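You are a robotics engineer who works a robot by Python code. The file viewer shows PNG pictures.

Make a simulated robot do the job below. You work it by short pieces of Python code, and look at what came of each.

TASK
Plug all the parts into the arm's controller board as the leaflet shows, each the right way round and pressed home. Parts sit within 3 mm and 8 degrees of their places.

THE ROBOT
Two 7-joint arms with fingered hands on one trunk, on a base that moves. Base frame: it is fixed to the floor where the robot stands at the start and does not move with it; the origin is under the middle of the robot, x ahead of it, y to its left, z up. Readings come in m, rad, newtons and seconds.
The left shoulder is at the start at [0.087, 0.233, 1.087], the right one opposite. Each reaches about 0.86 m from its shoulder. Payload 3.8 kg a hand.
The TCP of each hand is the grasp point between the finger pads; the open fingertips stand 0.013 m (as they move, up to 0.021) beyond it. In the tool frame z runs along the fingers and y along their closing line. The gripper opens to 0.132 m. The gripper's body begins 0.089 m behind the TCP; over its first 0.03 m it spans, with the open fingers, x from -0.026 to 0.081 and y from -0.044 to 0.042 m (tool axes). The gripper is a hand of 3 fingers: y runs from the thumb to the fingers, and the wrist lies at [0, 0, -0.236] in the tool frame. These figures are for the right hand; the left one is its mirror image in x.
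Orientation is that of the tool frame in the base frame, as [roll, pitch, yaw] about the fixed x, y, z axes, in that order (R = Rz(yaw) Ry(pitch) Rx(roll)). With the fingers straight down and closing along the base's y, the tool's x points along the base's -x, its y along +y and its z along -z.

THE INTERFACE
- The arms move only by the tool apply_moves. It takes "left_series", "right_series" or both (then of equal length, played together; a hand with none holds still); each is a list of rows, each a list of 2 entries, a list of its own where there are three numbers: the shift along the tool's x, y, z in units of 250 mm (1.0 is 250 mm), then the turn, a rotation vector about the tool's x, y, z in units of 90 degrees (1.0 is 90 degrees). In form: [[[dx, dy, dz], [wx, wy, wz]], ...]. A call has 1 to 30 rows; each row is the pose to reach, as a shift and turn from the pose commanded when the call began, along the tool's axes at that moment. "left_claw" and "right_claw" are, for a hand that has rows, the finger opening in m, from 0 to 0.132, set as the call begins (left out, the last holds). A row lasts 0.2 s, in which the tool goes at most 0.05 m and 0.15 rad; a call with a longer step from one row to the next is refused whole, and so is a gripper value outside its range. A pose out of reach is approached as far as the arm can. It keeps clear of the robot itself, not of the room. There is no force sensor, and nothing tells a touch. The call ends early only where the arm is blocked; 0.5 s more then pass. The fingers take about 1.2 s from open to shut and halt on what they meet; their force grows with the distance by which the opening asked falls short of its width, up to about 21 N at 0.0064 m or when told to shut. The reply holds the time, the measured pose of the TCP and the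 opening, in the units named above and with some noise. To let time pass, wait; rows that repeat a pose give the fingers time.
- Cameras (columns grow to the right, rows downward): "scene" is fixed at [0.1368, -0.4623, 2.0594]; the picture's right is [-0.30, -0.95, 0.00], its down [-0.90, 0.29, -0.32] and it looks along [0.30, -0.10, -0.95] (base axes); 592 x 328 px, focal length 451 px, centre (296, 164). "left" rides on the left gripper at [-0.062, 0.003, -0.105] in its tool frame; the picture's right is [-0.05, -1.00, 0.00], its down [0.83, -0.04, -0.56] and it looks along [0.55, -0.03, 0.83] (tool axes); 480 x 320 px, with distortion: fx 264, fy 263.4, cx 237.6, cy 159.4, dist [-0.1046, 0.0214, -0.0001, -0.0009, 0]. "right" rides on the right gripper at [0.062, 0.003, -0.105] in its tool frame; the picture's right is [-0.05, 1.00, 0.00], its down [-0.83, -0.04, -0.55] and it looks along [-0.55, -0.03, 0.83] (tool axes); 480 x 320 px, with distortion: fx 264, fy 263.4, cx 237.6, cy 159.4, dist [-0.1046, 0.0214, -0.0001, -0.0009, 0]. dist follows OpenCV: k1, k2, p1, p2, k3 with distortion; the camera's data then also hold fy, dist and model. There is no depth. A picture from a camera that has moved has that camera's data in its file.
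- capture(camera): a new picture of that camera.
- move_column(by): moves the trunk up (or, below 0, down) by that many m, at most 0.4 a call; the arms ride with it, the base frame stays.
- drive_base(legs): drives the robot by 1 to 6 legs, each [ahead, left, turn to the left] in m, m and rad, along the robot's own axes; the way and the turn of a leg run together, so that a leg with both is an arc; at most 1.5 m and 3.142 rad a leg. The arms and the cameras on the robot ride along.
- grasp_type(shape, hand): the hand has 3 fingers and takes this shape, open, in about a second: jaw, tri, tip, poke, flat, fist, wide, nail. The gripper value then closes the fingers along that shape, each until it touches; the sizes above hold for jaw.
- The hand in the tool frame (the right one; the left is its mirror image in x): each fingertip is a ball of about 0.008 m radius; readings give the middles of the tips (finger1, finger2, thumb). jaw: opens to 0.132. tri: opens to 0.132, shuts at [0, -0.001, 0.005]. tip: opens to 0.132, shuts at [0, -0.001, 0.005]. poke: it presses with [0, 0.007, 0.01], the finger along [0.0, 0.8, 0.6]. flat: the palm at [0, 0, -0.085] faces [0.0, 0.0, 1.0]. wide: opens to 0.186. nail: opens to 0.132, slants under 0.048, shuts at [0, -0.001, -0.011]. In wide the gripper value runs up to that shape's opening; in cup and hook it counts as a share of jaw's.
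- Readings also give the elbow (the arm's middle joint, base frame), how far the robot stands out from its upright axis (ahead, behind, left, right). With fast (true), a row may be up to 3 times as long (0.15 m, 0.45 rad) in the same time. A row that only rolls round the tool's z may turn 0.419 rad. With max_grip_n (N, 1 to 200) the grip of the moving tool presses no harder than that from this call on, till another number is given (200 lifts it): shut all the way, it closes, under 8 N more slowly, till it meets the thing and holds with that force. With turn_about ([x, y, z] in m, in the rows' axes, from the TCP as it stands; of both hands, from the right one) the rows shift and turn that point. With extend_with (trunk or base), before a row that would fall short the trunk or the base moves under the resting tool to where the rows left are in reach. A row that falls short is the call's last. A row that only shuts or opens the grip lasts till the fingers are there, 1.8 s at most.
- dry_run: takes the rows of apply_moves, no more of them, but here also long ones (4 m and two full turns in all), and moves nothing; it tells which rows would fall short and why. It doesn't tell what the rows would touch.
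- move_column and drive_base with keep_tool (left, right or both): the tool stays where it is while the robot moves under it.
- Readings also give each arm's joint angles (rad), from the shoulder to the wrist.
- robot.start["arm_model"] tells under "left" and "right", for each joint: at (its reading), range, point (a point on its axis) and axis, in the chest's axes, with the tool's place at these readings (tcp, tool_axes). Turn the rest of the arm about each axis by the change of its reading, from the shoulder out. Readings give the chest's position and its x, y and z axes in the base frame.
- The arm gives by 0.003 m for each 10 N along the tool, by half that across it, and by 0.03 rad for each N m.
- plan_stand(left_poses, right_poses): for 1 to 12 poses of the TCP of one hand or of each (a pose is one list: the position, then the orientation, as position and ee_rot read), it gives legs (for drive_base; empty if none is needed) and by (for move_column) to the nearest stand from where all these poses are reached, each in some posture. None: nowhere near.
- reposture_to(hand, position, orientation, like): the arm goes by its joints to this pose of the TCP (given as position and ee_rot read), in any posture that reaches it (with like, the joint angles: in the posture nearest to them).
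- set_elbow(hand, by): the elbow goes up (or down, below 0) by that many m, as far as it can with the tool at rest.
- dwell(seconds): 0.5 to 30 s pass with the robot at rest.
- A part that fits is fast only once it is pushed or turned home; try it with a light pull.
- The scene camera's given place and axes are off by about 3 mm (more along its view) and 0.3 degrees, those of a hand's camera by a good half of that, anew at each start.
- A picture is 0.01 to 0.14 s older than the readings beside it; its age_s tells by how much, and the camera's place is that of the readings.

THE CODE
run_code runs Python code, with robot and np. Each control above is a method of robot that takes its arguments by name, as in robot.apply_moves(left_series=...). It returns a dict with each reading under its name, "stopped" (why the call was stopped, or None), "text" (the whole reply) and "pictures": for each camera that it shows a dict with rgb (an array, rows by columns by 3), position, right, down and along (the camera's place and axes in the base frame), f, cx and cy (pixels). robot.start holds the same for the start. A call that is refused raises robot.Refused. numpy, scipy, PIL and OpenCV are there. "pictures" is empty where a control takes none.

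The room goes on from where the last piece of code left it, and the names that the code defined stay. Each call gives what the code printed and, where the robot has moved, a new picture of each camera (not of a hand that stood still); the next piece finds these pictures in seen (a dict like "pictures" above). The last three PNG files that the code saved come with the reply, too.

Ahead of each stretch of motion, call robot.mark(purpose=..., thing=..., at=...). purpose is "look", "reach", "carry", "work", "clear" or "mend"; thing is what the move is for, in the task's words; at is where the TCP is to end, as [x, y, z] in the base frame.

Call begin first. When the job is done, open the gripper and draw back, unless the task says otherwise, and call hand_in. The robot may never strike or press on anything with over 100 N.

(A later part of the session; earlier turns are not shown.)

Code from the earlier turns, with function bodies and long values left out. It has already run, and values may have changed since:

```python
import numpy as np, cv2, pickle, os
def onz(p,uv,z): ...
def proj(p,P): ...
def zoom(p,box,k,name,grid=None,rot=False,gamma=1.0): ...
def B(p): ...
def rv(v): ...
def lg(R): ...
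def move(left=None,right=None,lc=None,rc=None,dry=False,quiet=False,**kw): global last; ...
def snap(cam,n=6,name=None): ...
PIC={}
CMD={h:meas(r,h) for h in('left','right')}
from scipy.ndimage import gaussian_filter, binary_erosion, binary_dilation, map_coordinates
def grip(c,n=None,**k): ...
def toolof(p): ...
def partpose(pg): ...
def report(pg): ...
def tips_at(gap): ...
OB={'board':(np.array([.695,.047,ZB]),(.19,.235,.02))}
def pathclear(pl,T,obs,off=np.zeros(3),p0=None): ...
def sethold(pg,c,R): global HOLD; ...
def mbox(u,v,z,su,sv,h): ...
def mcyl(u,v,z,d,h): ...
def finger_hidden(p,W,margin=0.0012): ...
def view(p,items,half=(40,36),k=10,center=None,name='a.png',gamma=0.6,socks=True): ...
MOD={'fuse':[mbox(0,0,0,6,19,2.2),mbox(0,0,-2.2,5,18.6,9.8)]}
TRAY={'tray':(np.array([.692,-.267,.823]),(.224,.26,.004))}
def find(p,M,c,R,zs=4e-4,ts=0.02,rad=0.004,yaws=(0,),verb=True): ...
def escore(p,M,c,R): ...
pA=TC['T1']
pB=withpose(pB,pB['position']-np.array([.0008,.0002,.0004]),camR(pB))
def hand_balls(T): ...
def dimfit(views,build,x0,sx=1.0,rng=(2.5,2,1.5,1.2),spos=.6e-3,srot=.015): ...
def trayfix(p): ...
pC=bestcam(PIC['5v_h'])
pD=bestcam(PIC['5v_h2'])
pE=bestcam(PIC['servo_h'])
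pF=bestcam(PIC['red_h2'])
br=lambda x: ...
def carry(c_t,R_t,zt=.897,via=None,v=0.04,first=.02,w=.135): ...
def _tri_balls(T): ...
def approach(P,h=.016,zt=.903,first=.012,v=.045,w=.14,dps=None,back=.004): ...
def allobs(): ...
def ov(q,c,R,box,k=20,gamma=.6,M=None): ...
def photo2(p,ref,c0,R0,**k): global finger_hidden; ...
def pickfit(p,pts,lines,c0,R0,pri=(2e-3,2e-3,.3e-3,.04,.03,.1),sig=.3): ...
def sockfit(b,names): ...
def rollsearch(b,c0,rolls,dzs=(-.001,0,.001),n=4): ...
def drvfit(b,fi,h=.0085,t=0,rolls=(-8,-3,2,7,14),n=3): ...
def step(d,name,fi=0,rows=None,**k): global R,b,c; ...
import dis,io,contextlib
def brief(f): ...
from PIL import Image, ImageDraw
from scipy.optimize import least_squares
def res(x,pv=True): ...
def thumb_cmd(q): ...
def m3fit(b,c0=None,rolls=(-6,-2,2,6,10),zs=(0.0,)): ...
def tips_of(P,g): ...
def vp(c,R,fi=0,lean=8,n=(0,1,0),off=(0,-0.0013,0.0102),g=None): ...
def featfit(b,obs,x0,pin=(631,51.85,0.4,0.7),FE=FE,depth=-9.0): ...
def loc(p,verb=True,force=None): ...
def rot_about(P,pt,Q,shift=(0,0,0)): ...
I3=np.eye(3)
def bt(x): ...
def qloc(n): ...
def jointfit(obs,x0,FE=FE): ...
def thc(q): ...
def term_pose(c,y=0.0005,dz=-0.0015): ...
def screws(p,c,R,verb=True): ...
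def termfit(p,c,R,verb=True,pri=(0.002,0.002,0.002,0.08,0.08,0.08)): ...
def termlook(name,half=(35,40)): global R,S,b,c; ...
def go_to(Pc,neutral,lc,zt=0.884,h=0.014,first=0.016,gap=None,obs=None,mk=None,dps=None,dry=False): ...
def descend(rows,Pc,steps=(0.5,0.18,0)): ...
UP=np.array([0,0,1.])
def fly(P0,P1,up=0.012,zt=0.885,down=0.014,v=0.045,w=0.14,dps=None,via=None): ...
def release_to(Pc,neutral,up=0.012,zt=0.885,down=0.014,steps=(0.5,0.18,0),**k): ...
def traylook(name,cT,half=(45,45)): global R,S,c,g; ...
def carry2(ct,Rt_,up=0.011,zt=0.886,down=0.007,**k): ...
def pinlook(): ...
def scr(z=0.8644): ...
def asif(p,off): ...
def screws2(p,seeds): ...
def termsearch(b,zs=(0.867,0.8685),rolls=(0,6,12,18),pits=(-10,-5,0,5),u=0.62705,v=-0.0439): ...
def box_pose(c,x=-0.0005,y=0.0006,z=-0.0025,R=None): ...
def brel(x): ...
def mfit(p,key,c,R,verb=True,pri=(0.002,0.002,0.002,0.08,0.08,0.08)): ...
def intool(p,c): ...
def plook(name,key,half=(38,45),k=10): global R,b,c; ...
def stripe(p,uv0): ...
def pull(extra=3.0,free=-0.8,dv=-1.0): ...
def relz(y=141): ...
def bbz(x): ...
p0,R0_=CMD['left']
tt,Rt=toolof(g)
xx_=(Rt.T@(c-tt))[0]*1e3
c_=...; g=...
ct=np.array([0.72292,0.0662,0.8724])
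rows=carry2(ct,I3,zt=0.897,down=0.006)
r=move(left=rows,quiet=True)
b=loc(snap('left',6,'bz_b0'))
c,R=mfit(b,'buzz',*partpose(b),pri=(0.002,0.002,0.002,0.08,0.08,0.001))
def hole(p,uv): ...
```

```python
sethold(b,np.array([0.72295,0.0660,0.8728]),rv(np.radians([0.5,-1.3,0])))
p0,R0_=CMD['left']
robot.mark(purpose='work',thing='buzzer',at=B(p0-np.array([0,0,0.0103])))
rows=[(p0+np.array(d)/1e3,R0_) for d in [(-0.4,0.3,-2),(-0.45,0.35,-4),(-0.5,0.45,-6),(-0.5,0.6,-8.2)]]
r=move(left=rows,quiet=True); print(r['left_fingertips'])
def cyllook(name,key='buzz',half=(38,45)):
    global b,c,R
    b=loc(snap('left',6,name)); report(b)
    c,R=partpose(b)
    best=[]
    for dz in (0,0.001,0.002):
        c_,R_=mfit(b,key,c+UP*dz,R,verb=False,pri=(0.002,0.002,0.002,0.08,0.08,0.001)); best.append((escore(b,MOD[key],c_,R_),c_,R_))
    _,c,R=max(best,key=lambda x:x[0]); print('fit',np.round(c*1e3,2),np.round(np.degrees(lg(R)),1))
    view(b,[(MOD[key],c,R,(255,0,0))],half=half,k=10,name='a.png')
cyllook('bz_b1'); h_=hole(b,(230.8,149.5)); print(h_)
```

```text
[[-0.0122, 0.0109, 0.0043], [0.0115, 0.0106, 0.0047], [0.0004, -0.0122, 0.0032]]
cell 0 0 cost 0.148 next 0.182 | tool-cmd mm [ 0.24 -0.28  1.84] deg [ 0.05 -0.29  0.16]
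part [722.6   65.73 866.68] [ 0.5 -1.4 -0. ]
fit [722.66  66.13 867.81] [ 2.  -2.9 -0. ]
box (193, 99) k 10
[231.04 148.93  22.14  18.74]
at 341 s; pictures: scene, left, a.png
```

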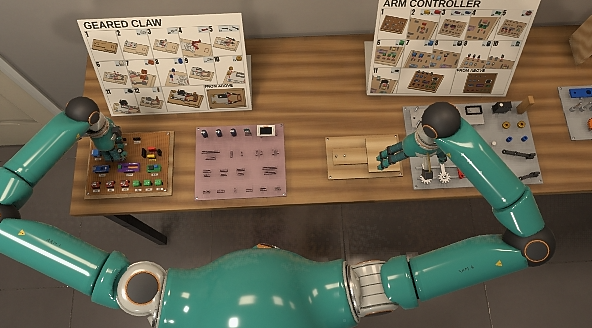

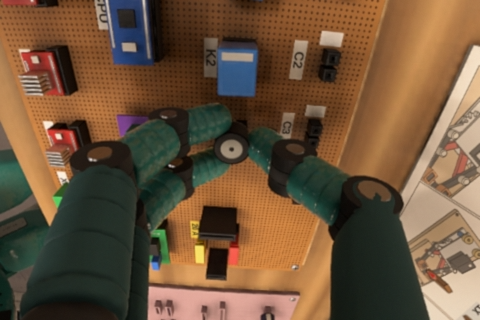

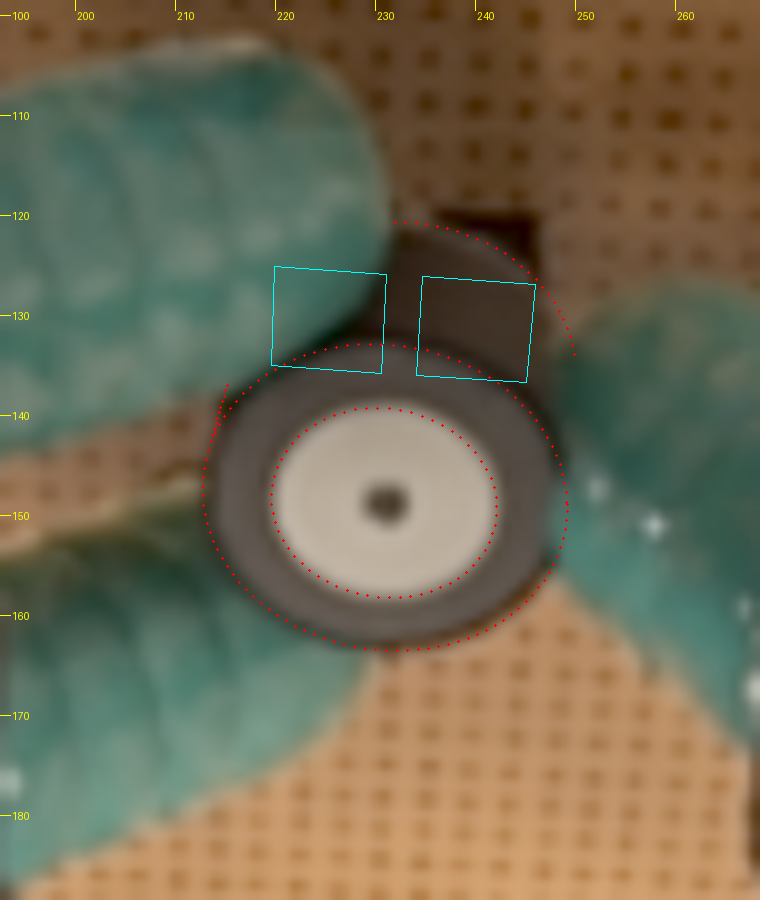

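```python
p0,R0_=CMD['left']
rows=[(p0+np.array(d)/1e3,R0_) for d in [(0.1,0.4,-3.5),(0.1,0.7,-7),(0.1,1.0,-10.5)]]
r=move(left=rows,lc=0.0,max_grip_n=16,quiet=True); print(r['left_fingertips'])
cyllook('bz_b2'); h_=hole(b,(230.8,150)); print(h_,np.round(np.array(onz(b,h_[:2],0.8626)).ravel()*1e3,2))
```

```text
[[-0.0124, 0.0115, 0.0049], [0.012, 0.01, 0.0032], [-0.0001, -0.0109, 0.0029]]
cell 0 0 cost 0.142 next 0.180 | tool-cmd mm [ 0.62 -1.17  5.78] deg [ 0.03 -0.51  0.14]
part [723.09  65.85 860.11] [ 0.5 -1.6 -0. ]
fit [723.08  65.07 860.16] [-1.3 -1.9  0. ]
box (193, 100) k 10
[230.69 149.77  22.34  19.11] [723.07  66.59 862.6 ]
at 341 s; pictures: scene, left, a.png
```

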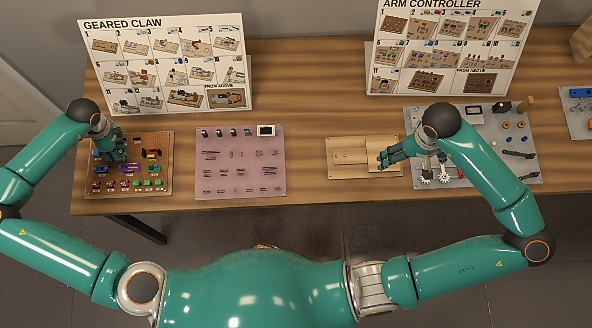

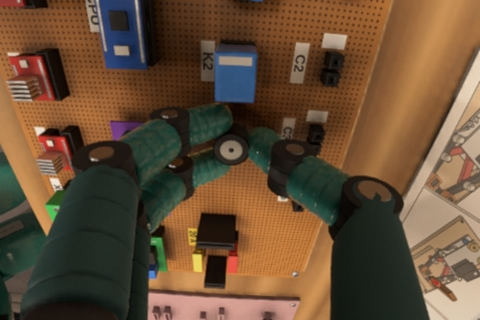

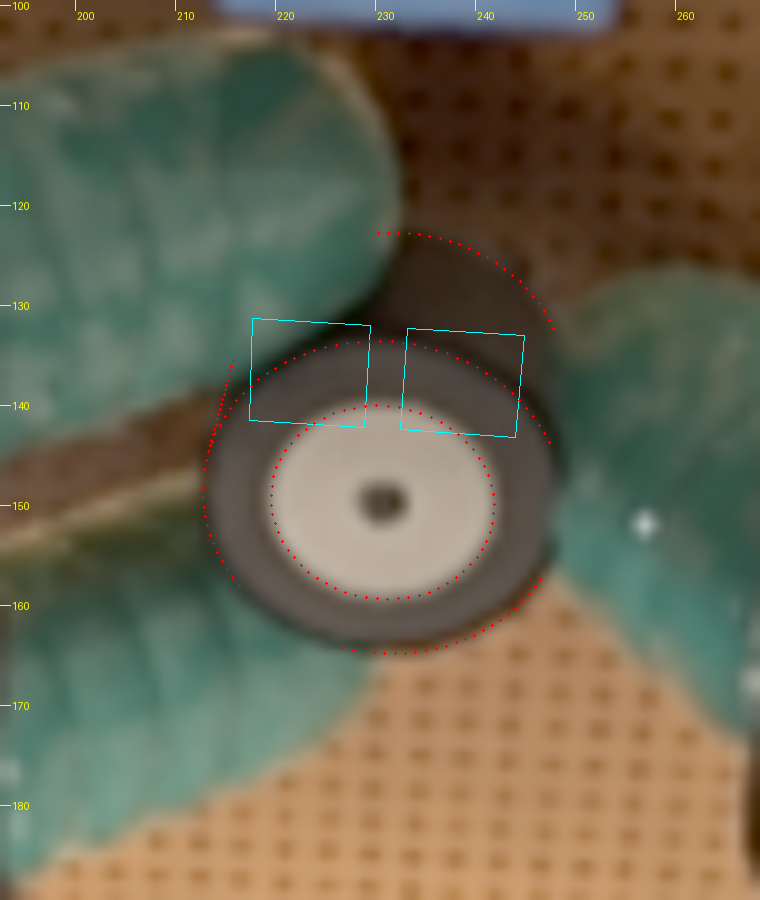

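```python
p0,R0_=CMD['left']
r=move(left=[(p0+np.array([-0.1,0.1,-2])/1e3,R0_)],quiet=True)
b=loc(snap('left',6,'bz_b3')); h_=hole(b,(230.8,150)); print(h_,np.round(np.array(onz(b,h_[:2],0.8626)).ravel()*1e3,2))
r=pull(3.0,-0.4,-1.7)
cyllook('bz_b4'); h_=hole(b,(230.8,148.5)); print(h_,np.round(np.array(onz(b,h_[:2],0.8626)).ravel()*1e3,2))
print(MOD['cap']); print([TRAY[k] for k in ('C1','C2','C3')])
for n in ('C1','C2','C3','radio'): sockfit(b,[n]); sockfit(qloc('bz_b0'),[n])
zoom(b,(300,20,360,160),7,'b.png',grid=10,gamma=0.6)
```

```text
cell 0 0 cost 0.151 next 0.185 | tool-cmd mm [ 0.98 -1.16  7.49] deg [-0.01 -0.49  0.12]
[230.21 150.08  22.32  19.24] [723.13  66.7  862.6 ]
cell 0 0 cost 0.142 next 0.178 | tool-cmd mm [ 0.47  0.46 -1.81] deg [ 0.1  -0.2   0.17]
part [722.83  65.87 861.42] [ 0.5 -1.3  0. ]
fit [722.84  65.99 861.8 ] [-1.  -1.8  0. ]
box (193, 99) k 10
[231.13 148.52  22.04  18.88] [722.98  66.48 862.6 ]
[('cyl', array([0., 0., 0.]), array([0.0156, 0.0156, 0.0246])), ('cyl', array([0.    , 0.    , 0.0003]), array([0.0068, 0.0068, 0.0003])), ('box', array([0.    , 0.0057, 0.0003]), array([0.005 , 0.0046, 0.0003]))]
[(array([ 0.7722, -0.1672,  0.8567]), array([0.016, 0.016, 0.033])), (array([ 0.7722, -0.2093,  0.8567]), array([0.016, 0.016, 0.033])), (array([ 0.7722, -0.2513,  0.8567]), array([0.016, 0.016, 0.033]))]
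['C1'] [0. 0. 0.]
['C1'] [0. 0. 0.]
['C2'] [ 0.31 -0.01  0.01]
['C2'] [ 0.3  -0.05  0.01]
['C3'] [ 0.28 -0.08  0.  ]
['C3'] [ 0.3  -0.02 -0.  ]
['radio'] [ 0.14  0.4  -0.  ]
['radio'] [0. 0. 0.]
at 343 s; pictures: scene, a.png, b.png
```

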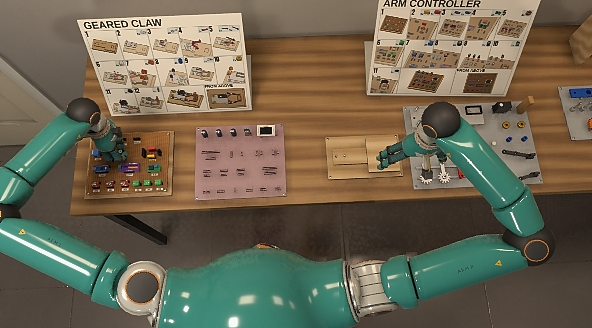

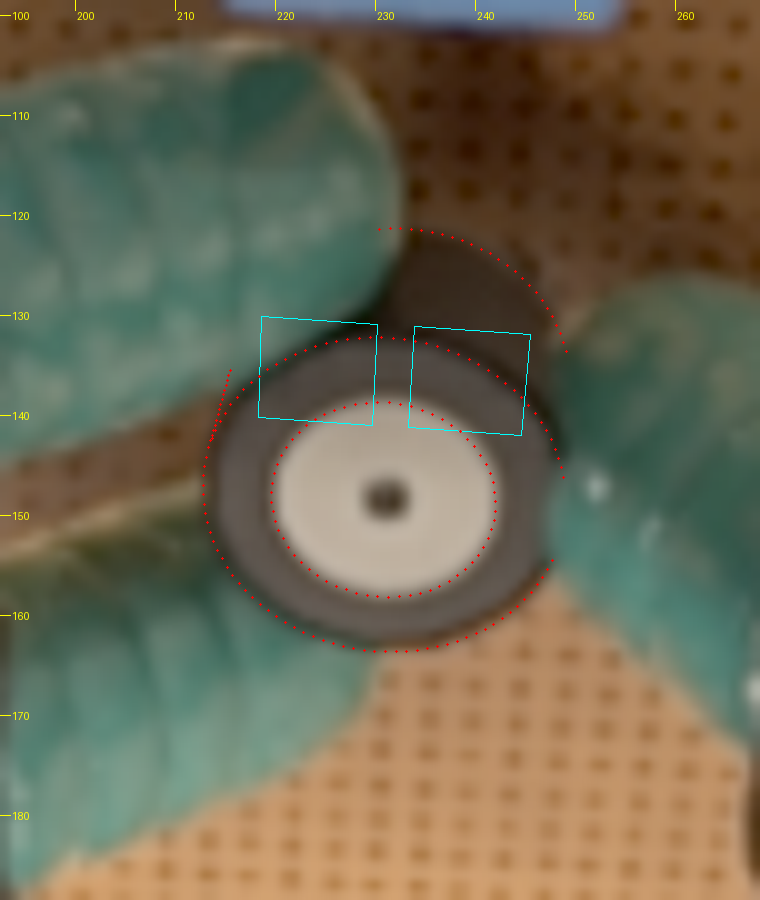

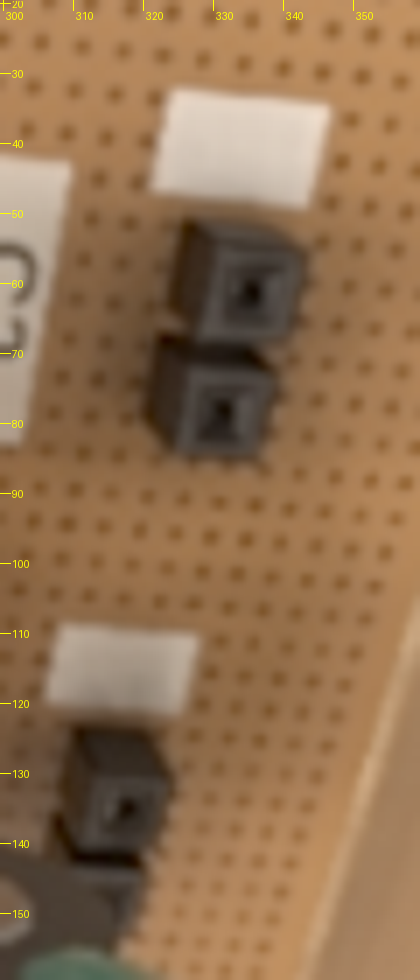

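```python
OB['cbuzz']=(np.array([0.7229,0.0662,0.8622]),np.array([0.0166,0.0166,0.0122]))
hb=hand_balls(tips_at(0.038)); 
try:
    for x in hb: print(np.round(np.array(x[0])*1e3,1).tolist() if np.ndim(x[0]) else x, x[1:] if len(x)<5 else '')
except Exception as e: print(e)
Image.fromarray(np.clip(PIC['k1_b1']['rgb'],0,255).astype(np.uint8)).resize((1440,960),Image.LANCZOS).save('a.png')
def bc2(x): return [mcyl(0,0,0,x[0],x[1]),mcyl(0,0,0.3,x[2],0.3)]
ims=[]
for nm,p in [('pA',pA),('pB',pB),('pC',pC),('pD',pD),('pE',pE),('pF',pF)]:
    print(nm,[np.round(proj(p,np.array([[0.7722,v,0.85]]))[0]).tolist() for v in (-0.1672,-0.2093,-0.2513)])
```

```text
[-12.0, 17.9, 4.9] (0.0083, 0)
[-16.0, 17.9, 15.2] (0.0008, 0)
[-12.0, 17.9, 15.2] (0.0008, 0)
[-8.0, 17.9, 15.2] (0.0008, 0)
[-12.0, 20.2, 2.4] (0.0078, 0)
[-12.0, 22.2, 0.1] (0.0078, 0)
[-12.0, 24.3, -2.2] (0.0078, 0)
[-12.0, 26.4, -4.5] (0.0078, 0)
[-12.0, 28.6, -6.8] (0.0078, 0)
[-12.0, 30.6, -9.1] (0.0078, 0)
[-14.0, 32.9, -11.6] (0.009, 0)
[-10.0, 32.9, -11.6] (0.009, 0)
[-12.0, 35.1, -18.2] (0.0087, 0)
[-12.0, 36.7, -23.2] (0.0087, 0)
[-12.0, 38.3, -28.1] (0.0087, 0)
[-12.0, 39.9, -33.1] (0.0087, 0)
[-12.0, 41.5, -38.0] (0.0087, 0)
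[-12.0, 43.7, -44.6] (0.012, 0)
[12.0, 17.9, 4.9] (0.0083, 1)
[8.0, 17.9, 15.2] (0.0008, 1)
[12.0, 17.9, 15.2] (0.0008, 1)
[16.0, 17.9, 15.2] (0.0008, 1)
[12.0, 20.2, 2.4] (0.0078, 1)
[12.0, 22.2, 0.1] (0.0078, 1)
[12.0, 24.3, -2.2] (0.0078, 1)
[12.0, 26.4, -4.5] (0.0078, 1)
[12.0, 28.6, -6.8] (0.0078, 1)
[12.0, 30.6, -9.1] (0.0078, 1)
[10.0, 32.9, -11.6] (0.009, 1)
[14.0, 32.9, -11.6] (0.009, 1)
[12.0, 35.1, -18.2] (0.0087, 1)
[12.0, 36.7, -23.2] (0.0087, 1)
[12.0, 38.3, -28.1] (0.0087, 1)
[12.0, 39.9, -33.1] (0.0087, 1)
[12.0, 41.5, -38.0] (0.0087, 1)
[12.0, 43.7, -44.6] (0.012, 1)
[0.0, -20.1, 3.6] (0.0091, 2)
[-4.0, -24.1, 13.2] (0.0008, 2)
[0.0, -24.1, 13.2] (0.0008, 2)
[4.0, -24.1, 13.2] (0.0008, 2)
[0.0, -21.7, 0.7] (0.0086, 2)
[0.0, -23.1, -2.1] (0.0086, 2)
[0.0, -24.6, -4.8] (0.0086, 2)
[0.0, -26.1, -7.6] (0.0086, 2)
[0.0, -27.6, -10.3] (0.0086, 2)
[0.0, -29.0, -13.1] (0.0086, 2)
[-2.0, -30.6, -16.0] (0.009399999999999999, 2)
[2.0, -30.6, -16.0] (0.009399999999999999, 2)
[0.0, -34.3, -21.4] (0.0095, 2)
[0.0, -37.1, -25.5] (0.0095, 2)
[0.0, -39.9, -29.6] (0.0095, 2)
[0.0, -42.7, -33.7] (0.0095, 2)
[0.0, -45.5, -37.8] (0.0095, 2)
[0.0, -49.2, -43.2] (0.012, 2)
pA [[357.0, 27.0], [354.0, 88.0], [350.0, 146.0]]
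pB [[498.0, 119.0], [444.0, 192.0], [401.0, 244.0]]
pC [[149.0, 245.0], [138.0, 200.0], [126.0, 139.0]]
pD [[141.0, 263.0], [128.0, 219.0], [112.0, 157.0]]
pE [[459.0, 274.0], [416.0, 275.0], [370.0, 276.0]]
pF [[406.0, 277.0], [354.0, 286.0], [312.0, 294.0]]
at 343 s; pictures: a.png
```

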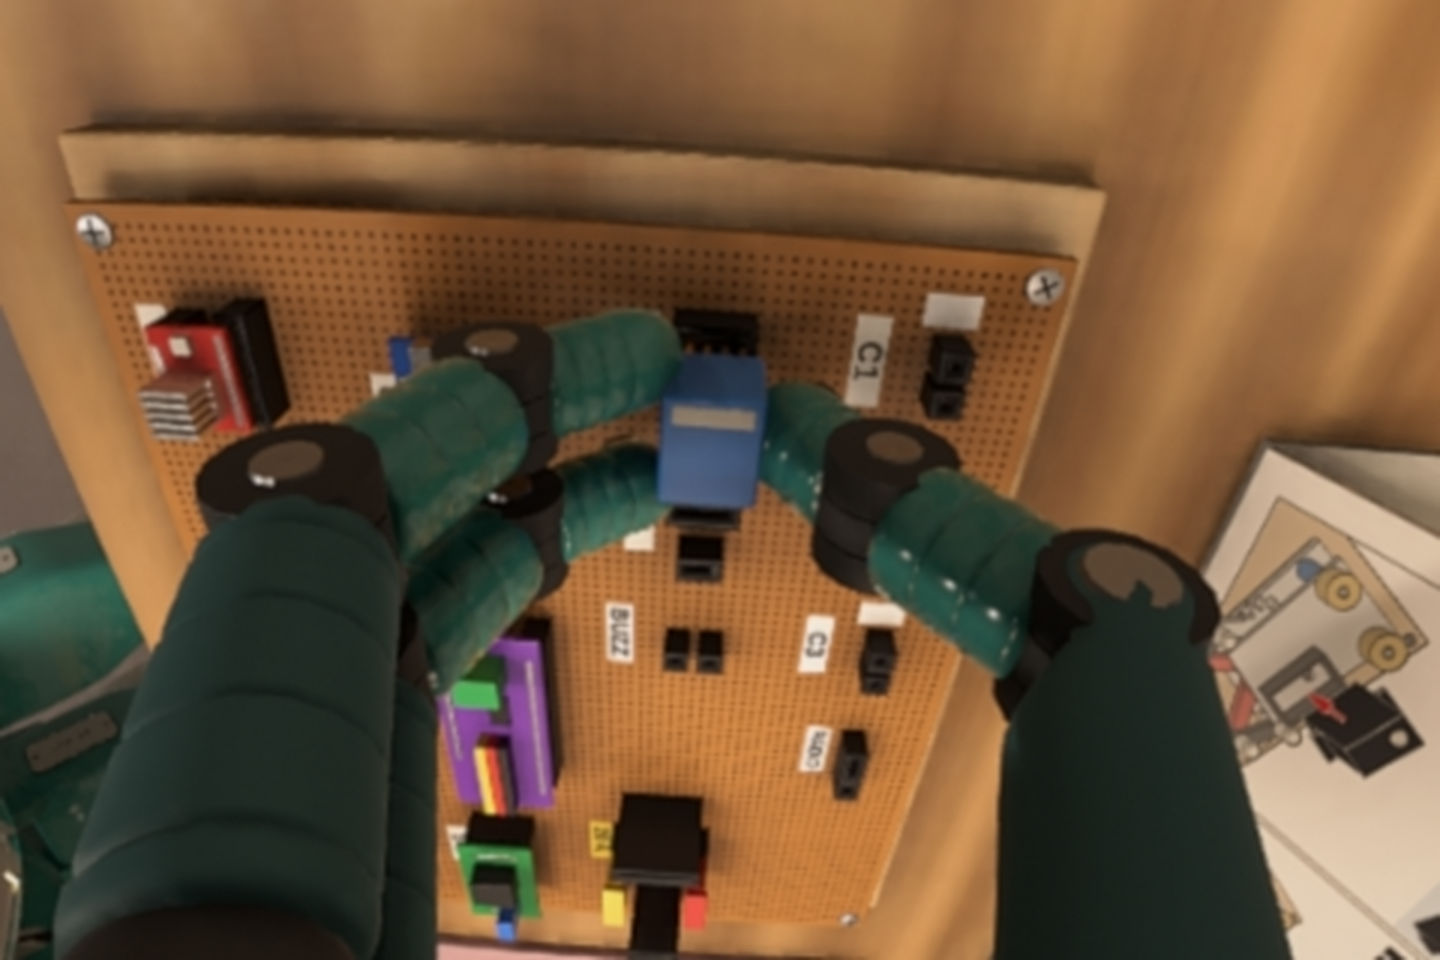

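```python
q=qloc('k1_b1')
A=np.array(onz(q,(423,147.5),0.820)).ravel(); print('corner',A*1e3, np.array(onz(q,(402,187),0.820)).ravel()*1e3)
for z in (0.83,0.85,0.87,0.89): print(z,np.array(onz(q,(479,171),z)).ravel()*1e3)
S0=seen['scene'] if 'scene' in seen else None
views=[]
M0=MOD['cap']
for p in [pA,pB,pC,pD,pE,pF]:
    for v in (-0.1672,-0.2093,-0.2513):
        X=np.array([[0.7722,v,0.8567]]); uv=proj(p,X)[0]
        if 20<uv[0]<460 and 15<uv[1]<300 and not finger_hidden(p,X)[0]:
            with contextlib.redirect_stdout(io.StringIO()): cc,RR=find(p,M0,X[0],I3)[:2]
            views.append((p,cc,I3)); print(np.round(uv),np.round(cc*1e3,2),np.round(np.degrees(lg(RR)),1))
view(pD,[(M0,np.array([0.7722,v,0.8567]),I3,(255,0,0)) for v in (-0.2093,-0.2513)],half=(55,70),k=7,name='a.png',socks=False,center=np.array([0.7722,-0.235,0.85]))
view(pA,[],half=(55,90),k=6,name='b.png',socks=False,center=np.array([0.7722,-0.209,0.85]))
```

```text
corner [854.1997 116.2462 820.    ] [853.0059  80.7373 820.    ]
0.83 [898.0632 106.2574 830.    ]
0.85 [873.9386 118.6945 850.    ]
0.87 [849.814  131.1316 870.    ]
0.89 [825.6894 143.5688 890.    ]
[362.  24.] [ 772.27 -166.99  856.51] [ 0.1 -0.5 -0.5]
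[358.  88.] [ 772.14 -209.18  856.61] [ 0.3 -0.3 -0.8]
[354. 148.] [ 771.84 -251.08  856.67] [-0.1 -1.3 -3.5]
[452. 201.] [ 770.33 -209.83  856.77] [-1.5  0.2 -9.7]
[137. 272.] [ 772.12 -168.3   856.59] [ 0.7 -0.7  2. ]
numpy/_core/fromnumeric.py:3860: RuntimeWarning: Mean of empty slice.
  return _methods._mean(a, axis=axis, dtype=dtype,
numpy/_core/_methods.py:144: RuntimeWarning: invalid value encountered in scalar divide
  ret = ret.dtype.type(ret / rcount)
[420. 282.] [ 768.2 -205.3  856.7] [0. 0. 0.]
[374. 284.] [ 771.52 -251.5   856.69] [ 0.3  0.1 -0. ]
[408. 285.] [ 774.6  -166.46  856.65] [-0.7  0.2 -1.8]
[355. 294.] [ 767.9  -213.77  856.7 ] [0. 0. 0.]
box (63, 113) k 7
box (299, -2) k 6
at 343 s; pictures: a.png, b.png
```

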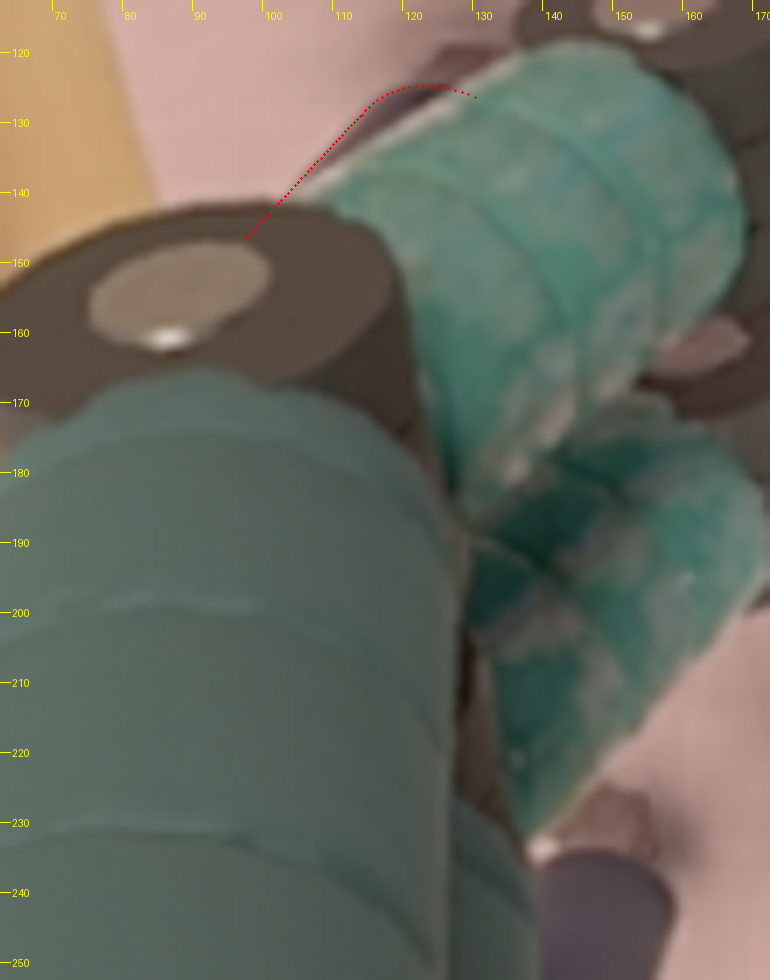

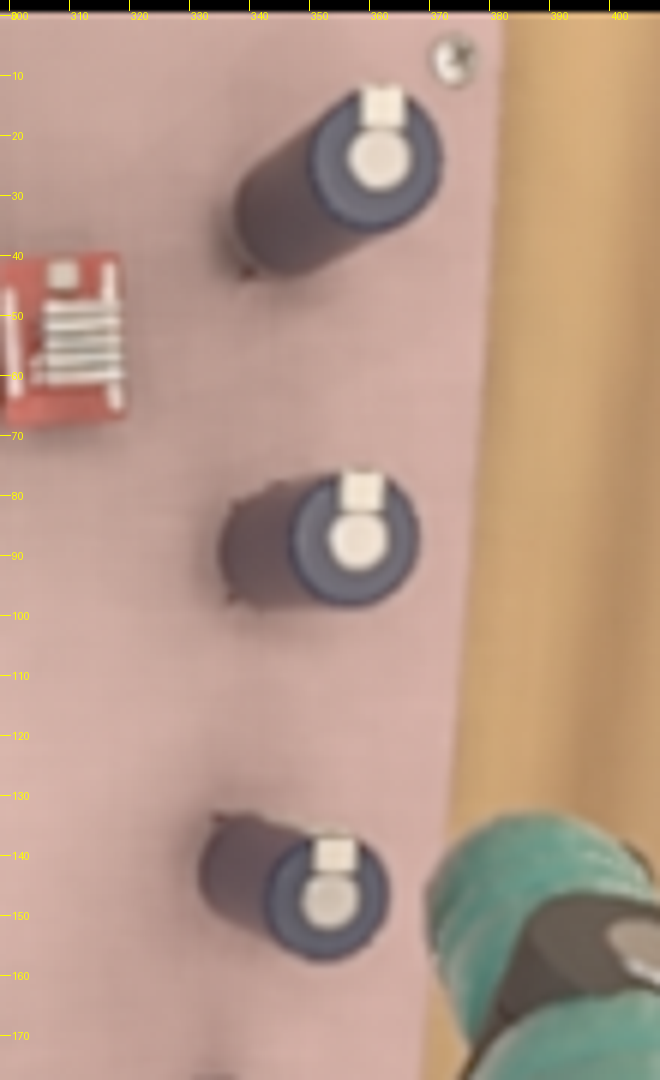

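```python
cC=np.array([0.7724,-0.1671,0.8566])
Pg=box_pose(cC,x=-0.0005,y=0.003,z=-0.0085); OFFT=np.array([1.0,-0.4,-2.2])/1e3; Pc=(Pg[0]-OFFT,Pg[1])
rows=release_to(Pc,(0.2,0.2,-1.3),up=0.014,zt=0.890,down=0.024,steps=(0.55,))
print([np.round(p[0]*1e3,1).tolist() for p in rows]);print(len(rows),pathclear(rows[1:],tips_at(0.039),allobs(),off=np.array([0.0005,0.0003,-0.001]),p0=rows[0]))
robot.mark(purpose='reach',thing='capacitor',at=B(Pg[0]))
r=move(left=rows,lc=0.022,quiet=True); print(r['stopped'],r['left_fingertips'])
g=trayfix(snap('left',6,'c1_h')); print((toolof(g)[0]-CMD['left'][0])*1e3)
g=asif(PIC['c1_h'],(1.0,-0.4,-2.2))
c,R=find(g,MOD['cap'],cC,I3)[:2]; intool(g,c); c_,R_=mfit(g,'cap',c,I3,pri=(0.002,0.002,0.003,0.01,0.01,0.1)); intool(g,c_)
view(g,[(MOD['cap'],c,R,(255,0,0))],half=(40,55),k=9,name='a.png',socks=False)
```

```text
[[725.5, 65.6, 861.5], [725.5, 65.6, 866.4], [725.5, 65.6, 875.5], [726.6, 60.3, 881.6], [732.3, 33.5, 889.3], [741.0, -8.3, 890.0], [750.0, -50.9, 890.0], [758.9, -93.2, 890.0], [766.9, -131.4, 890.8], [772.5, -157.9, 888.7], [774.2, -166.2, 879.0], [774.4, -167.2, 874.3], [774.4, -167.2, 863.5]]
13 ((-0.4, 'cbuzz_b', 'f1'), (3.3, 'C1', 'f2'))
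None [[-0.0123, 0.0185, 0.0061], [0.0132, 0.0179, 0.0047], [0.0001, -0.0201, 0.0038]]
[-0.4718 -0.6207 -0.8199]
fit [ 772.9  -166.57  856.49] rpy [ 0.2 -0.4 11.1] | n 194 med 0.29 sd [0.07 0.23 0.39] [0.4 0.3 1.6]
tool-cmd [ 1.  -0.4 -2.2] in tool [-1.01  2.5   4.81]
fit [ 772.92 -168.36  853.32] rpy [ 0.5 -0.3 -0.1] | n 193 med 0.25 sd [0.07 0.33 0.6 ] [0.4 0.3 1.5]
tool-cmd [ 1.  -0.4 -2.2] in tool [0.78 2.49 7.98]
box (192, 82) k 9
at 346 s; pictures: scene, left, a.png
```

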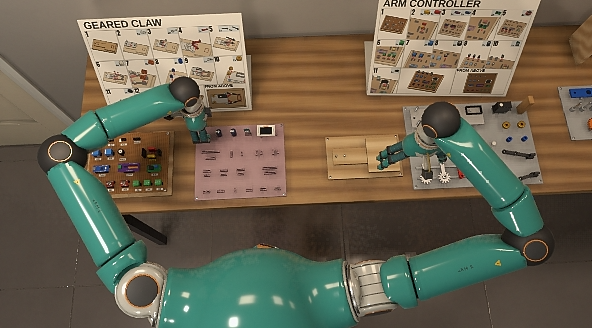

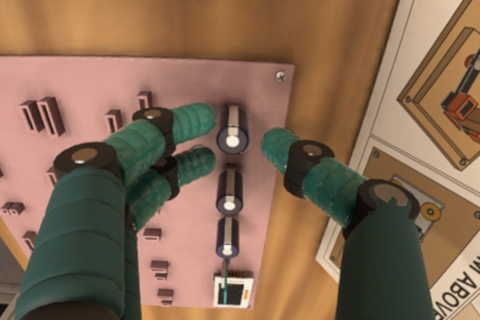

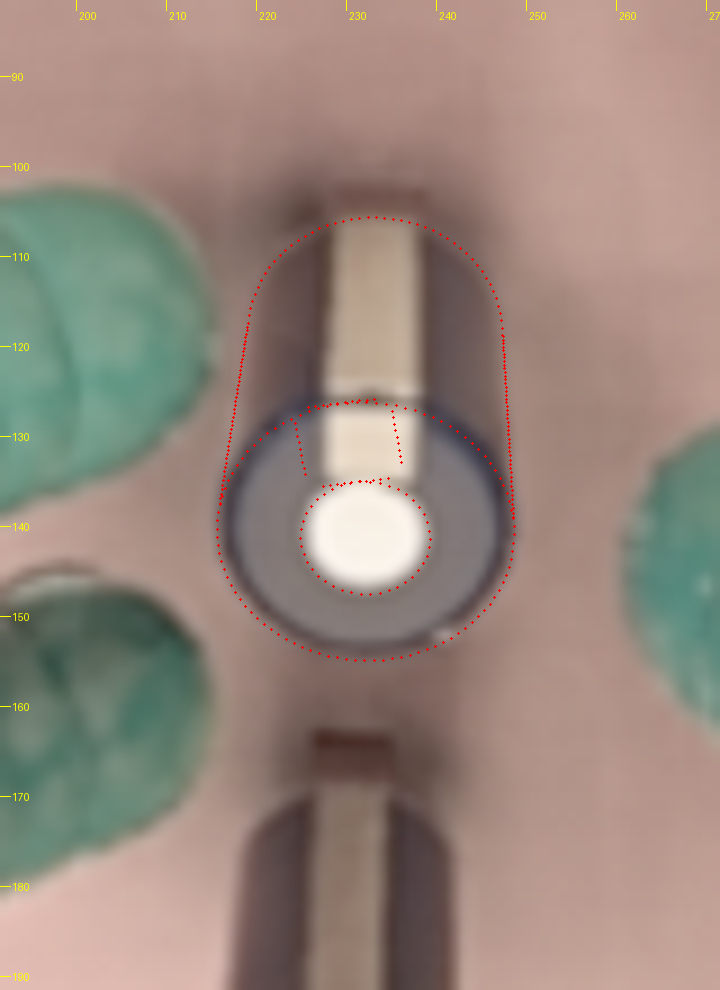

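```python
def disc(p,uv,rad=(6.3,5.6),half=True):
    im=p['rgb'].astype(float).mean(2); yy,xx=np.mgrid[0:320,0:480]; uv=np.array(uv,float)
    # fit the rim of the white disc on the side away from the stripe
    for it in range(3):
        pts=[]
        for a in np.radians(np.arange(-35,216,10)):
            d=np.array([np.cos(a)*rad[0],np.sin(a)*rad[1]]); s=np.arange(0.4,1.65,0.03)
            pr=map_coordinates(im,[uv[1]+d[1]*s,uv[0]+d[0]*s],order=1); h=(pr[:4].mean()+pr[-5:].mean())/2
            k=np.argmax(pr<h); f=(pr[k-1]-h)/(pr[k-1]-pr[k]+1e-9); pts.append(uv+d*(s[k-1]+0.03*f))
        pts=np.array(pts); ratio=rad[1]/rad[0]
        o=least_squares(lambda x:np.hypot(pts[:,0]-x[0],(pts[:,1]-x[1])/ratio)-x[2],[*uv,rad[0]]); uv=o.x[:2]
    return o.x
def discr(p,X):
    u0=proj(p,np.array([X+[0.0032,0,0],X-[0.0032,0,0],X+[0,0.0032,0],X-[0,0.0032,0],X]))
    return (np.linalg.norm(u0[0]-u0[1])/2,np.linalg.norm(u0[2]-u0[3])/2),u0[4]
CAPV=(-0.16705,-0.20910,-0.25115)
D=[]
for v in CAPV:
    rad,uv=discr(g,np.array([0.7727,v,0.8567])); D.append(disc(g,uv,rad)); print(uv,D[-1])
for z in (0.855,0.856,0.857,0.858): print(z,[np.round(np.array(onz(g,d[:2],z)).ravel()[:2]*1e3,2).tolist() for d in D])
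DA=[]
for v in CAPV:
    rad,uv=discr(pA,np.array([0.7722,v,0.8567])); DA.append(disc(pA,uv,rad))
print([np.round(np.array(onz(pA,d[:2],0.8567)).ravel()[:2]*1e3,2).tolist() for d in DA])
```

```text
[231.6626 142.1365] [232.1457 140.8284   6.4478]
[228.6722 206.9974] [229.072  205.4219   5.5292]
[226.5712 253.3018] [226.8839 251.7767   4.7127]
0.855 [[772.91, -167.29], [772.89, -209.49], [772.87, -251.79]]
0.856 [[772.9, -166.72], [772.89, -208.54], [772.86, -250.45]]
0.857 [[772.9, -166.16], [772.88, -207.59], [772.86, -249.12]]
0.858 [[772.89, -165.59], [772.87, -206.64], [772.85, -247.79]]
[[772.23, -166.93], [772.25, -209.12], [772.19, -251.22]]
at 346 s; pictures: none, as the robot has not moved
```

```python
g=asif(PIC['c1_h'],(1.0,-0.4,-0.9))
def bcap(x): return [mcyl(0,0,0,x[0],x[1]),mcyl(0,0,0.2,x[2],0.2),mbox(0,x[4]-2.2,0.1,x[3],4.4,x[1]+0.1)]
views=[(g,np.array([0.7729,v,0.8565]),I3) for v in CAPV]+[(pA,np.array([0.77222,v,0.8565]),I3) for v in CAPV]
M_,ps_=dimfit(views,bcap,[15.1,24.6,6.4,4.7,7.9])
view(g,[(M_,*ps_[0],(255,0,0))],half=(32,40),k=11,name='a.png',socks=False,center=np.array([0.7729,-0.165,0.848]))
MOD['cap']=M_; c=ps_[0][0]; intool(g,c)
```

```text
dims [15.15, 24.64, 6.5, 4.83, 7.69]
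   [ 772.92 -167.16  856.61] [ 0.2 -0.1  0.1]
   [ 772.89 -209.16  856.55] [ 0.1 -0.1 -0. ]
   [ 772.84 -251.23  856.55] [0.  0.1 0. ]
   [ 772.3  -167.02  856.56] [-0.  0. -0.]
   [ 772.3  -209.25  856.53] [ 0.   0.1 -0. ]
   [ 772.24 -251.33  856.53] [ 0.1  0.  -0. ]
box (200, 88) k 11
tool-cmd [ 1.  -0.4 -0.9] in tool [-0.42  2.48  5.99]
at 346 s; pictures: a.png
```

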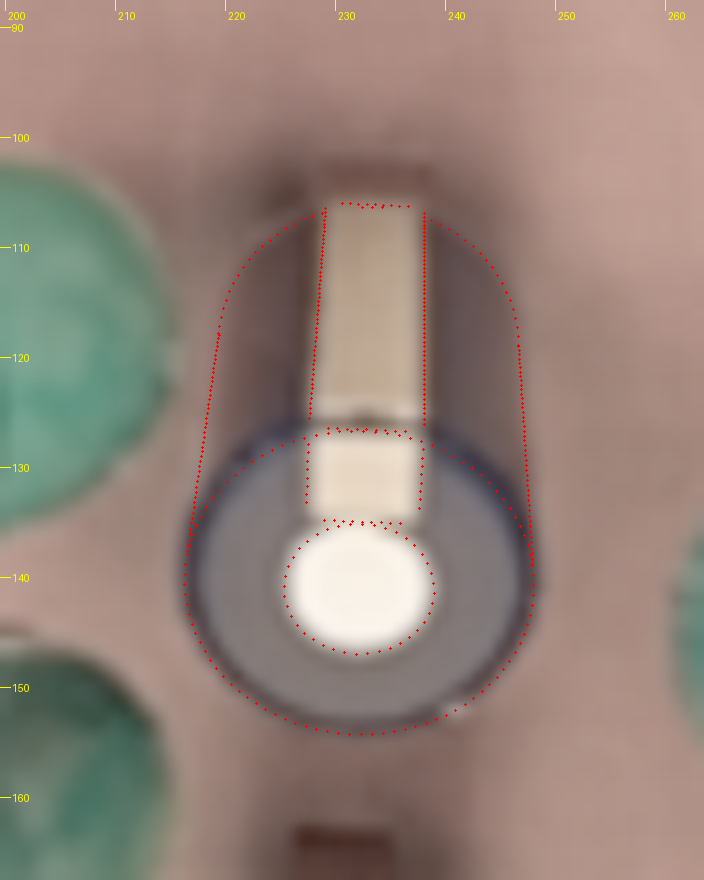

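```python
p0,R0_=CMD['left']
rows=[(p0+np.array(d)/1e3,R0_) for d in [(0.2,0,-6),(0.2,0,-12),(0.2,0,-14.3)]]
r=move(left=rows,quiet=True)
def capframe(name,off,ks):
    g=asif(snap('left',6,name),off); D=[]
    for k in ks:
        rad,uv=discr(g,np.array([0.7729,CAPV[k],0.8567])); D.append(disc(g,uv,rad))
    print([np.round(np.array(onz(g,d[:2],0.8567)).ravel()[:2]*1e3,2).tolist() for d in D],np.round(D[0],2))
    return g
g=capframe('c1_g0',(1.2,-0.4,-1.1),(0,1,2))
c,R=mfit(g,'cap',np.array([0.7729,-0.1671,0.8565]),I3); intool(g,c)
view(g,[(M_,c,R,(255,0,0))],half=(40,45),k=10,name='a.png',socks=False,center=np.array([0.7729,-0.165,0.848]))
```

```text
[[773.15, -167.73], [773.11, -209.81], [773.05, -252.09]] [231.17 158.65   7.15]
fit [ 773.53 -168.36  854.55] rpy [-0.8  0.1  3. ] | n 247 med 0.16 sd [0.06 0.32 0.5 ] [0.4 0.2 0.6]
tool-cmd [ 1.2 -0.4 -1.1] in tool [ 0.74  2.26 -6.46]
box (191, 98) k 10
at 347 s; pictures: scene, left, a.png
```

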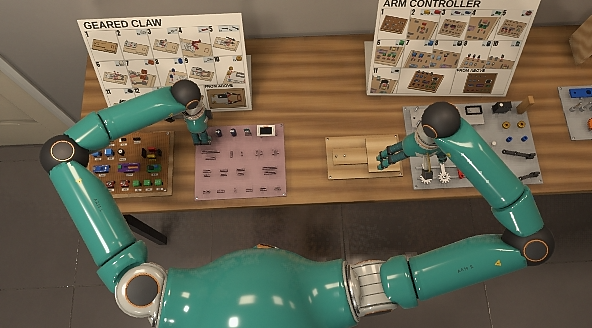

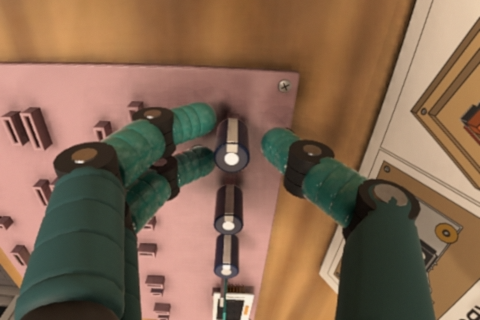

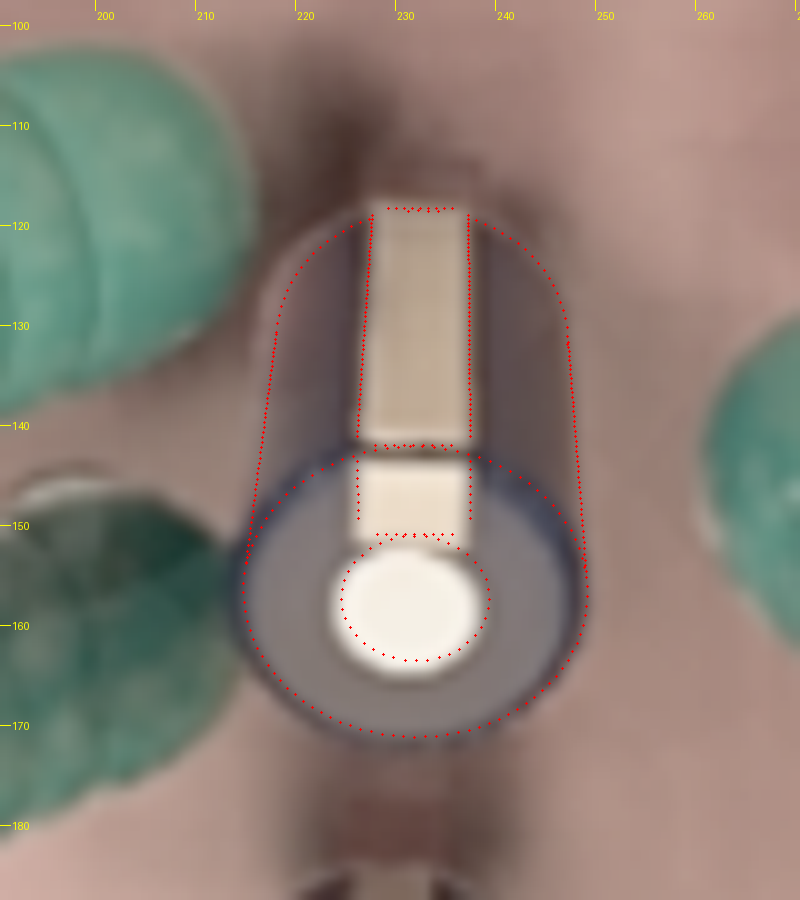

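```python
def capmeas(p,c,R):
    """disc centre, stripe centre line and stripe foot, in pixels"""
    im=p['rgb'].astype(float).mean(2)
    rad,uv=discr(p,c+R@np.array([0,0,0.0002])); d=disc(p,uv,rad); d=disc(p,d[:2],rad)
    sh=d[:2]-uv; out=[]
    for h in (-0.003,-0.007,-0.011,-0.015,-0.019,-0.022):
        X=c+R@np.array([0,0.0077,h]); q=proj(p,X[None])[0]+sh*0.7
        if finger_hidden(p,(X+R@np.array([-0.003,0,0]))[None])[0]: continue
        s=np.arange(-8.5,8.51,0.1); pr=np.mean([map_coordinates(im,[q[1]+dy+0*s,q[0]+s],order=1) for dy in (-1,0,1)],0)
        hi=np.median(pr[np.abs(s)<2]); i0=len(s)//2
        lo_l,lo_r=pr[:i0].min(),pr[i0:].min()
        l=i0-np.argmax(pr[i0::-1]<(hi+lo_l)/2); r_=i0+np.argmax(pr[i0:]<(hi+lo_r)/2)
        out.append((h,q[0]+(s[l]+s[r_])/2,q[1],s[r_]-s[l]))
    X=c+R@np.array([0.0008,0.0077,-0.0246]); q=proj(p,X[None])[0]+sh*0.7
    s=np.arange(-4.5,4.51,0.1); pr=np.mean([map_coordinates(im,[q[1]+s,q[0]+dx+0*s],order=1) for dx in (-1,0,1)],0)
    gr=np.gradient(gaussian_filter(pr,4)); foot=(q[0],q[1]+s[np.argmax(gr)])
    return d,out,foot
def capfit(p,c,R,sz=0.0005,verb=True,srot=0.06):
    for it in range(2):
        d,st,foot=capmeas(p,c,R); c0,R0q=c,R
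        def res(x):
            cc=c0+x[:3]/1e3; RR=rv(x[3:])@R0q
            o=list((proj(p,(cc+RR@np.array([0,0,0.0002]))[None])[0]-d[:2])/0.12)
            a,b_=proj(p,cc+np.array([[0,0.0077,0],[0,0.0077,-0.0246]])@RR.T)
            for h,x_,y_,w in st: o.append((a[0]+(b_[0]-a[0])*(y_-a[1])/(b_[1]-a[1])-x_)/0.15)
            o.append((proj(p,(cc+RR@np.array([0.0008,0.0077,-0.0246]))[None])[0][1]-foot[1])/0.25)
            return np.r_[o,(cc[2]-zp)/sz,x[3:]/srot] if True else 0
        if it==0: zp=c[2]
        o=least_squares(res,np.zeros(6)); c=c0+o.x[:3]/1e3; R=rv(o.x[3:])@R0q
    pin=c+R@np.array([0,0,-0.0323])
    if verb: print('cap',np.round(c*1e3,2),np.round(np.degrees(lg(R)),1),'pins',np.round(pin*1e3,2),'disc',np.round(d,2),'foot',np.round(foot,1),'n',len(st),'w',np.round([s[3] for s in st],1))
    return c,R
c,R=capfit(g,np.array([0.77315,-0.1677,0.8565]),I3)
r=grip(0.0,12)
g=capframe('c1_g1',(1.2,-0.4,-1.1),(1,2))
c,R=capfit(g,c+np.array([0,0,0.0004]),R); intool(g,c)
view(g,[(M_,c,R,(255,0,0))],half=(40,45),k=10,name='a.png',socks=False,center=np.array([0.7729,-0.165,0.848]))
```

```text
cap [ 773.15 -167.73  856.5 ] [0.  0.1 0. ] pins [ 773.11 -167.73  824.2 ] disc [231.17 158.66   7.16] foot [234.2 118.4] n 6 w [11.  10.7 10.3  9.8  9.7  9.7]
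t 348.0 stopped None chest [0.1851, -0.3901, 1.0756]
left T [ 0.7744 -0.1655  0.8504] err mm [-0.2  1.7  1.2] rot err deg [ 0.23 -0.09  0.07] open 0.0075 q [2.157, 1.086, -1.703, 1.712, -1.344, 1.295, 1.028]
tips [[-0.0126, 0.0088, 0.0054], [0.0123, 0.0128, 0.0052], [0.0, -0.0114, 0.0039]]
[[773.09, -209.75], [773.05, -251.91]] [227.92 225.45   5.93]
cap [ 772.12 -168.57  856.9 ] [ 6.1 -2.  -0.4] pins [ 773.24 -165.14  824.81] disc [228.69 160.71   7.15] foot [234.  116.3] n 2 w [11.2 10.9]
tool-cmd [ 1.2 -0.4 -1.1] in tool [ 0.94  3.66 -8.81]
box (191, 98) k 10
at 348 s; pictures: scene, left, a.png
```

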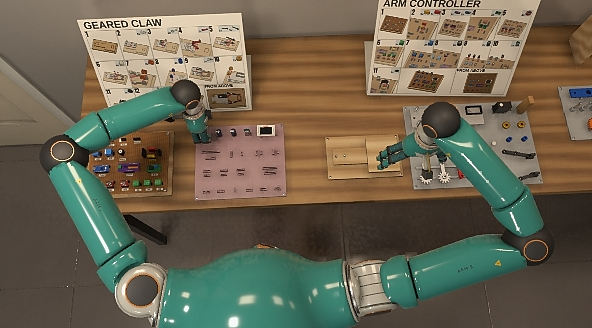

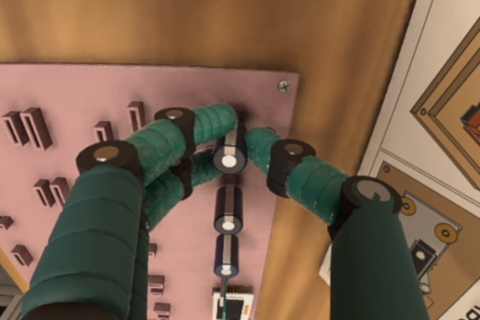

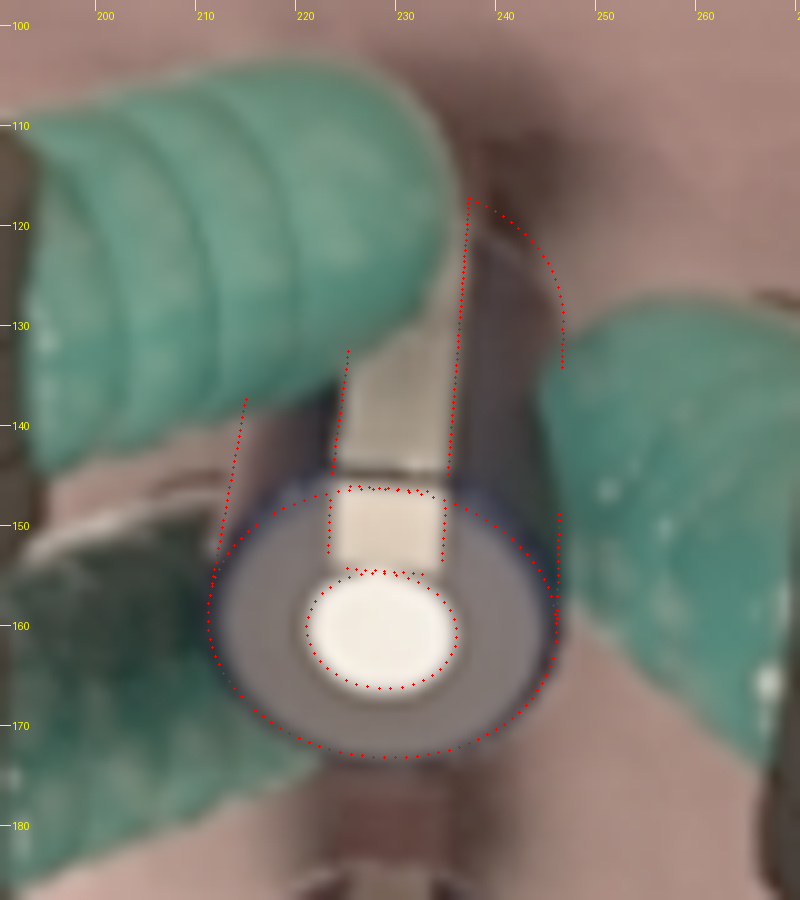

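```python
r=move(left=[CMD['left'],CMD['left']],lc=0.0050,max_grip_n=200,quiet=True); print(r['left_fingertips'],r['left_opening'])
g=capframe('c1_g2',(1.2,-0.4,-1.1),(1,2))
c,R=capfit(g,np.array([0.7724,-0.1683,0.8568]),rv(np.radians([1.5,-1.5,0]))); intool(g,c)
view(g,[(M_,c,R,(255,0,0))],half=(40,45),k=10,name='a.png',socks=False,center=np.array([0.7729,-0.165,0.848]))
```

```text
[[-0.0126, 0.0088, 0.0054], [0.0123, 0.0128, 0.0052], [0.0, -0.0122, 0.0046]] 0.0072
[[773.16, -209.79], [773.13, -251.99]] [228.05 225.5    5.94]
cap [ 772.56 -168.4   856.88] [12.1 -2.4  0.6] pins [ 773.87 -161.64  825.32] disc [229.72 160.44   7.16] foot [234.9 112.4] n 2 w [11.1 10.8]
tool-cmd [ 1.2 -0.4 -1.1] in tool [ 0.77  3.22 -8.78]
box (191, 98) k 10
at 349 s; pictures: scene, a.png
```

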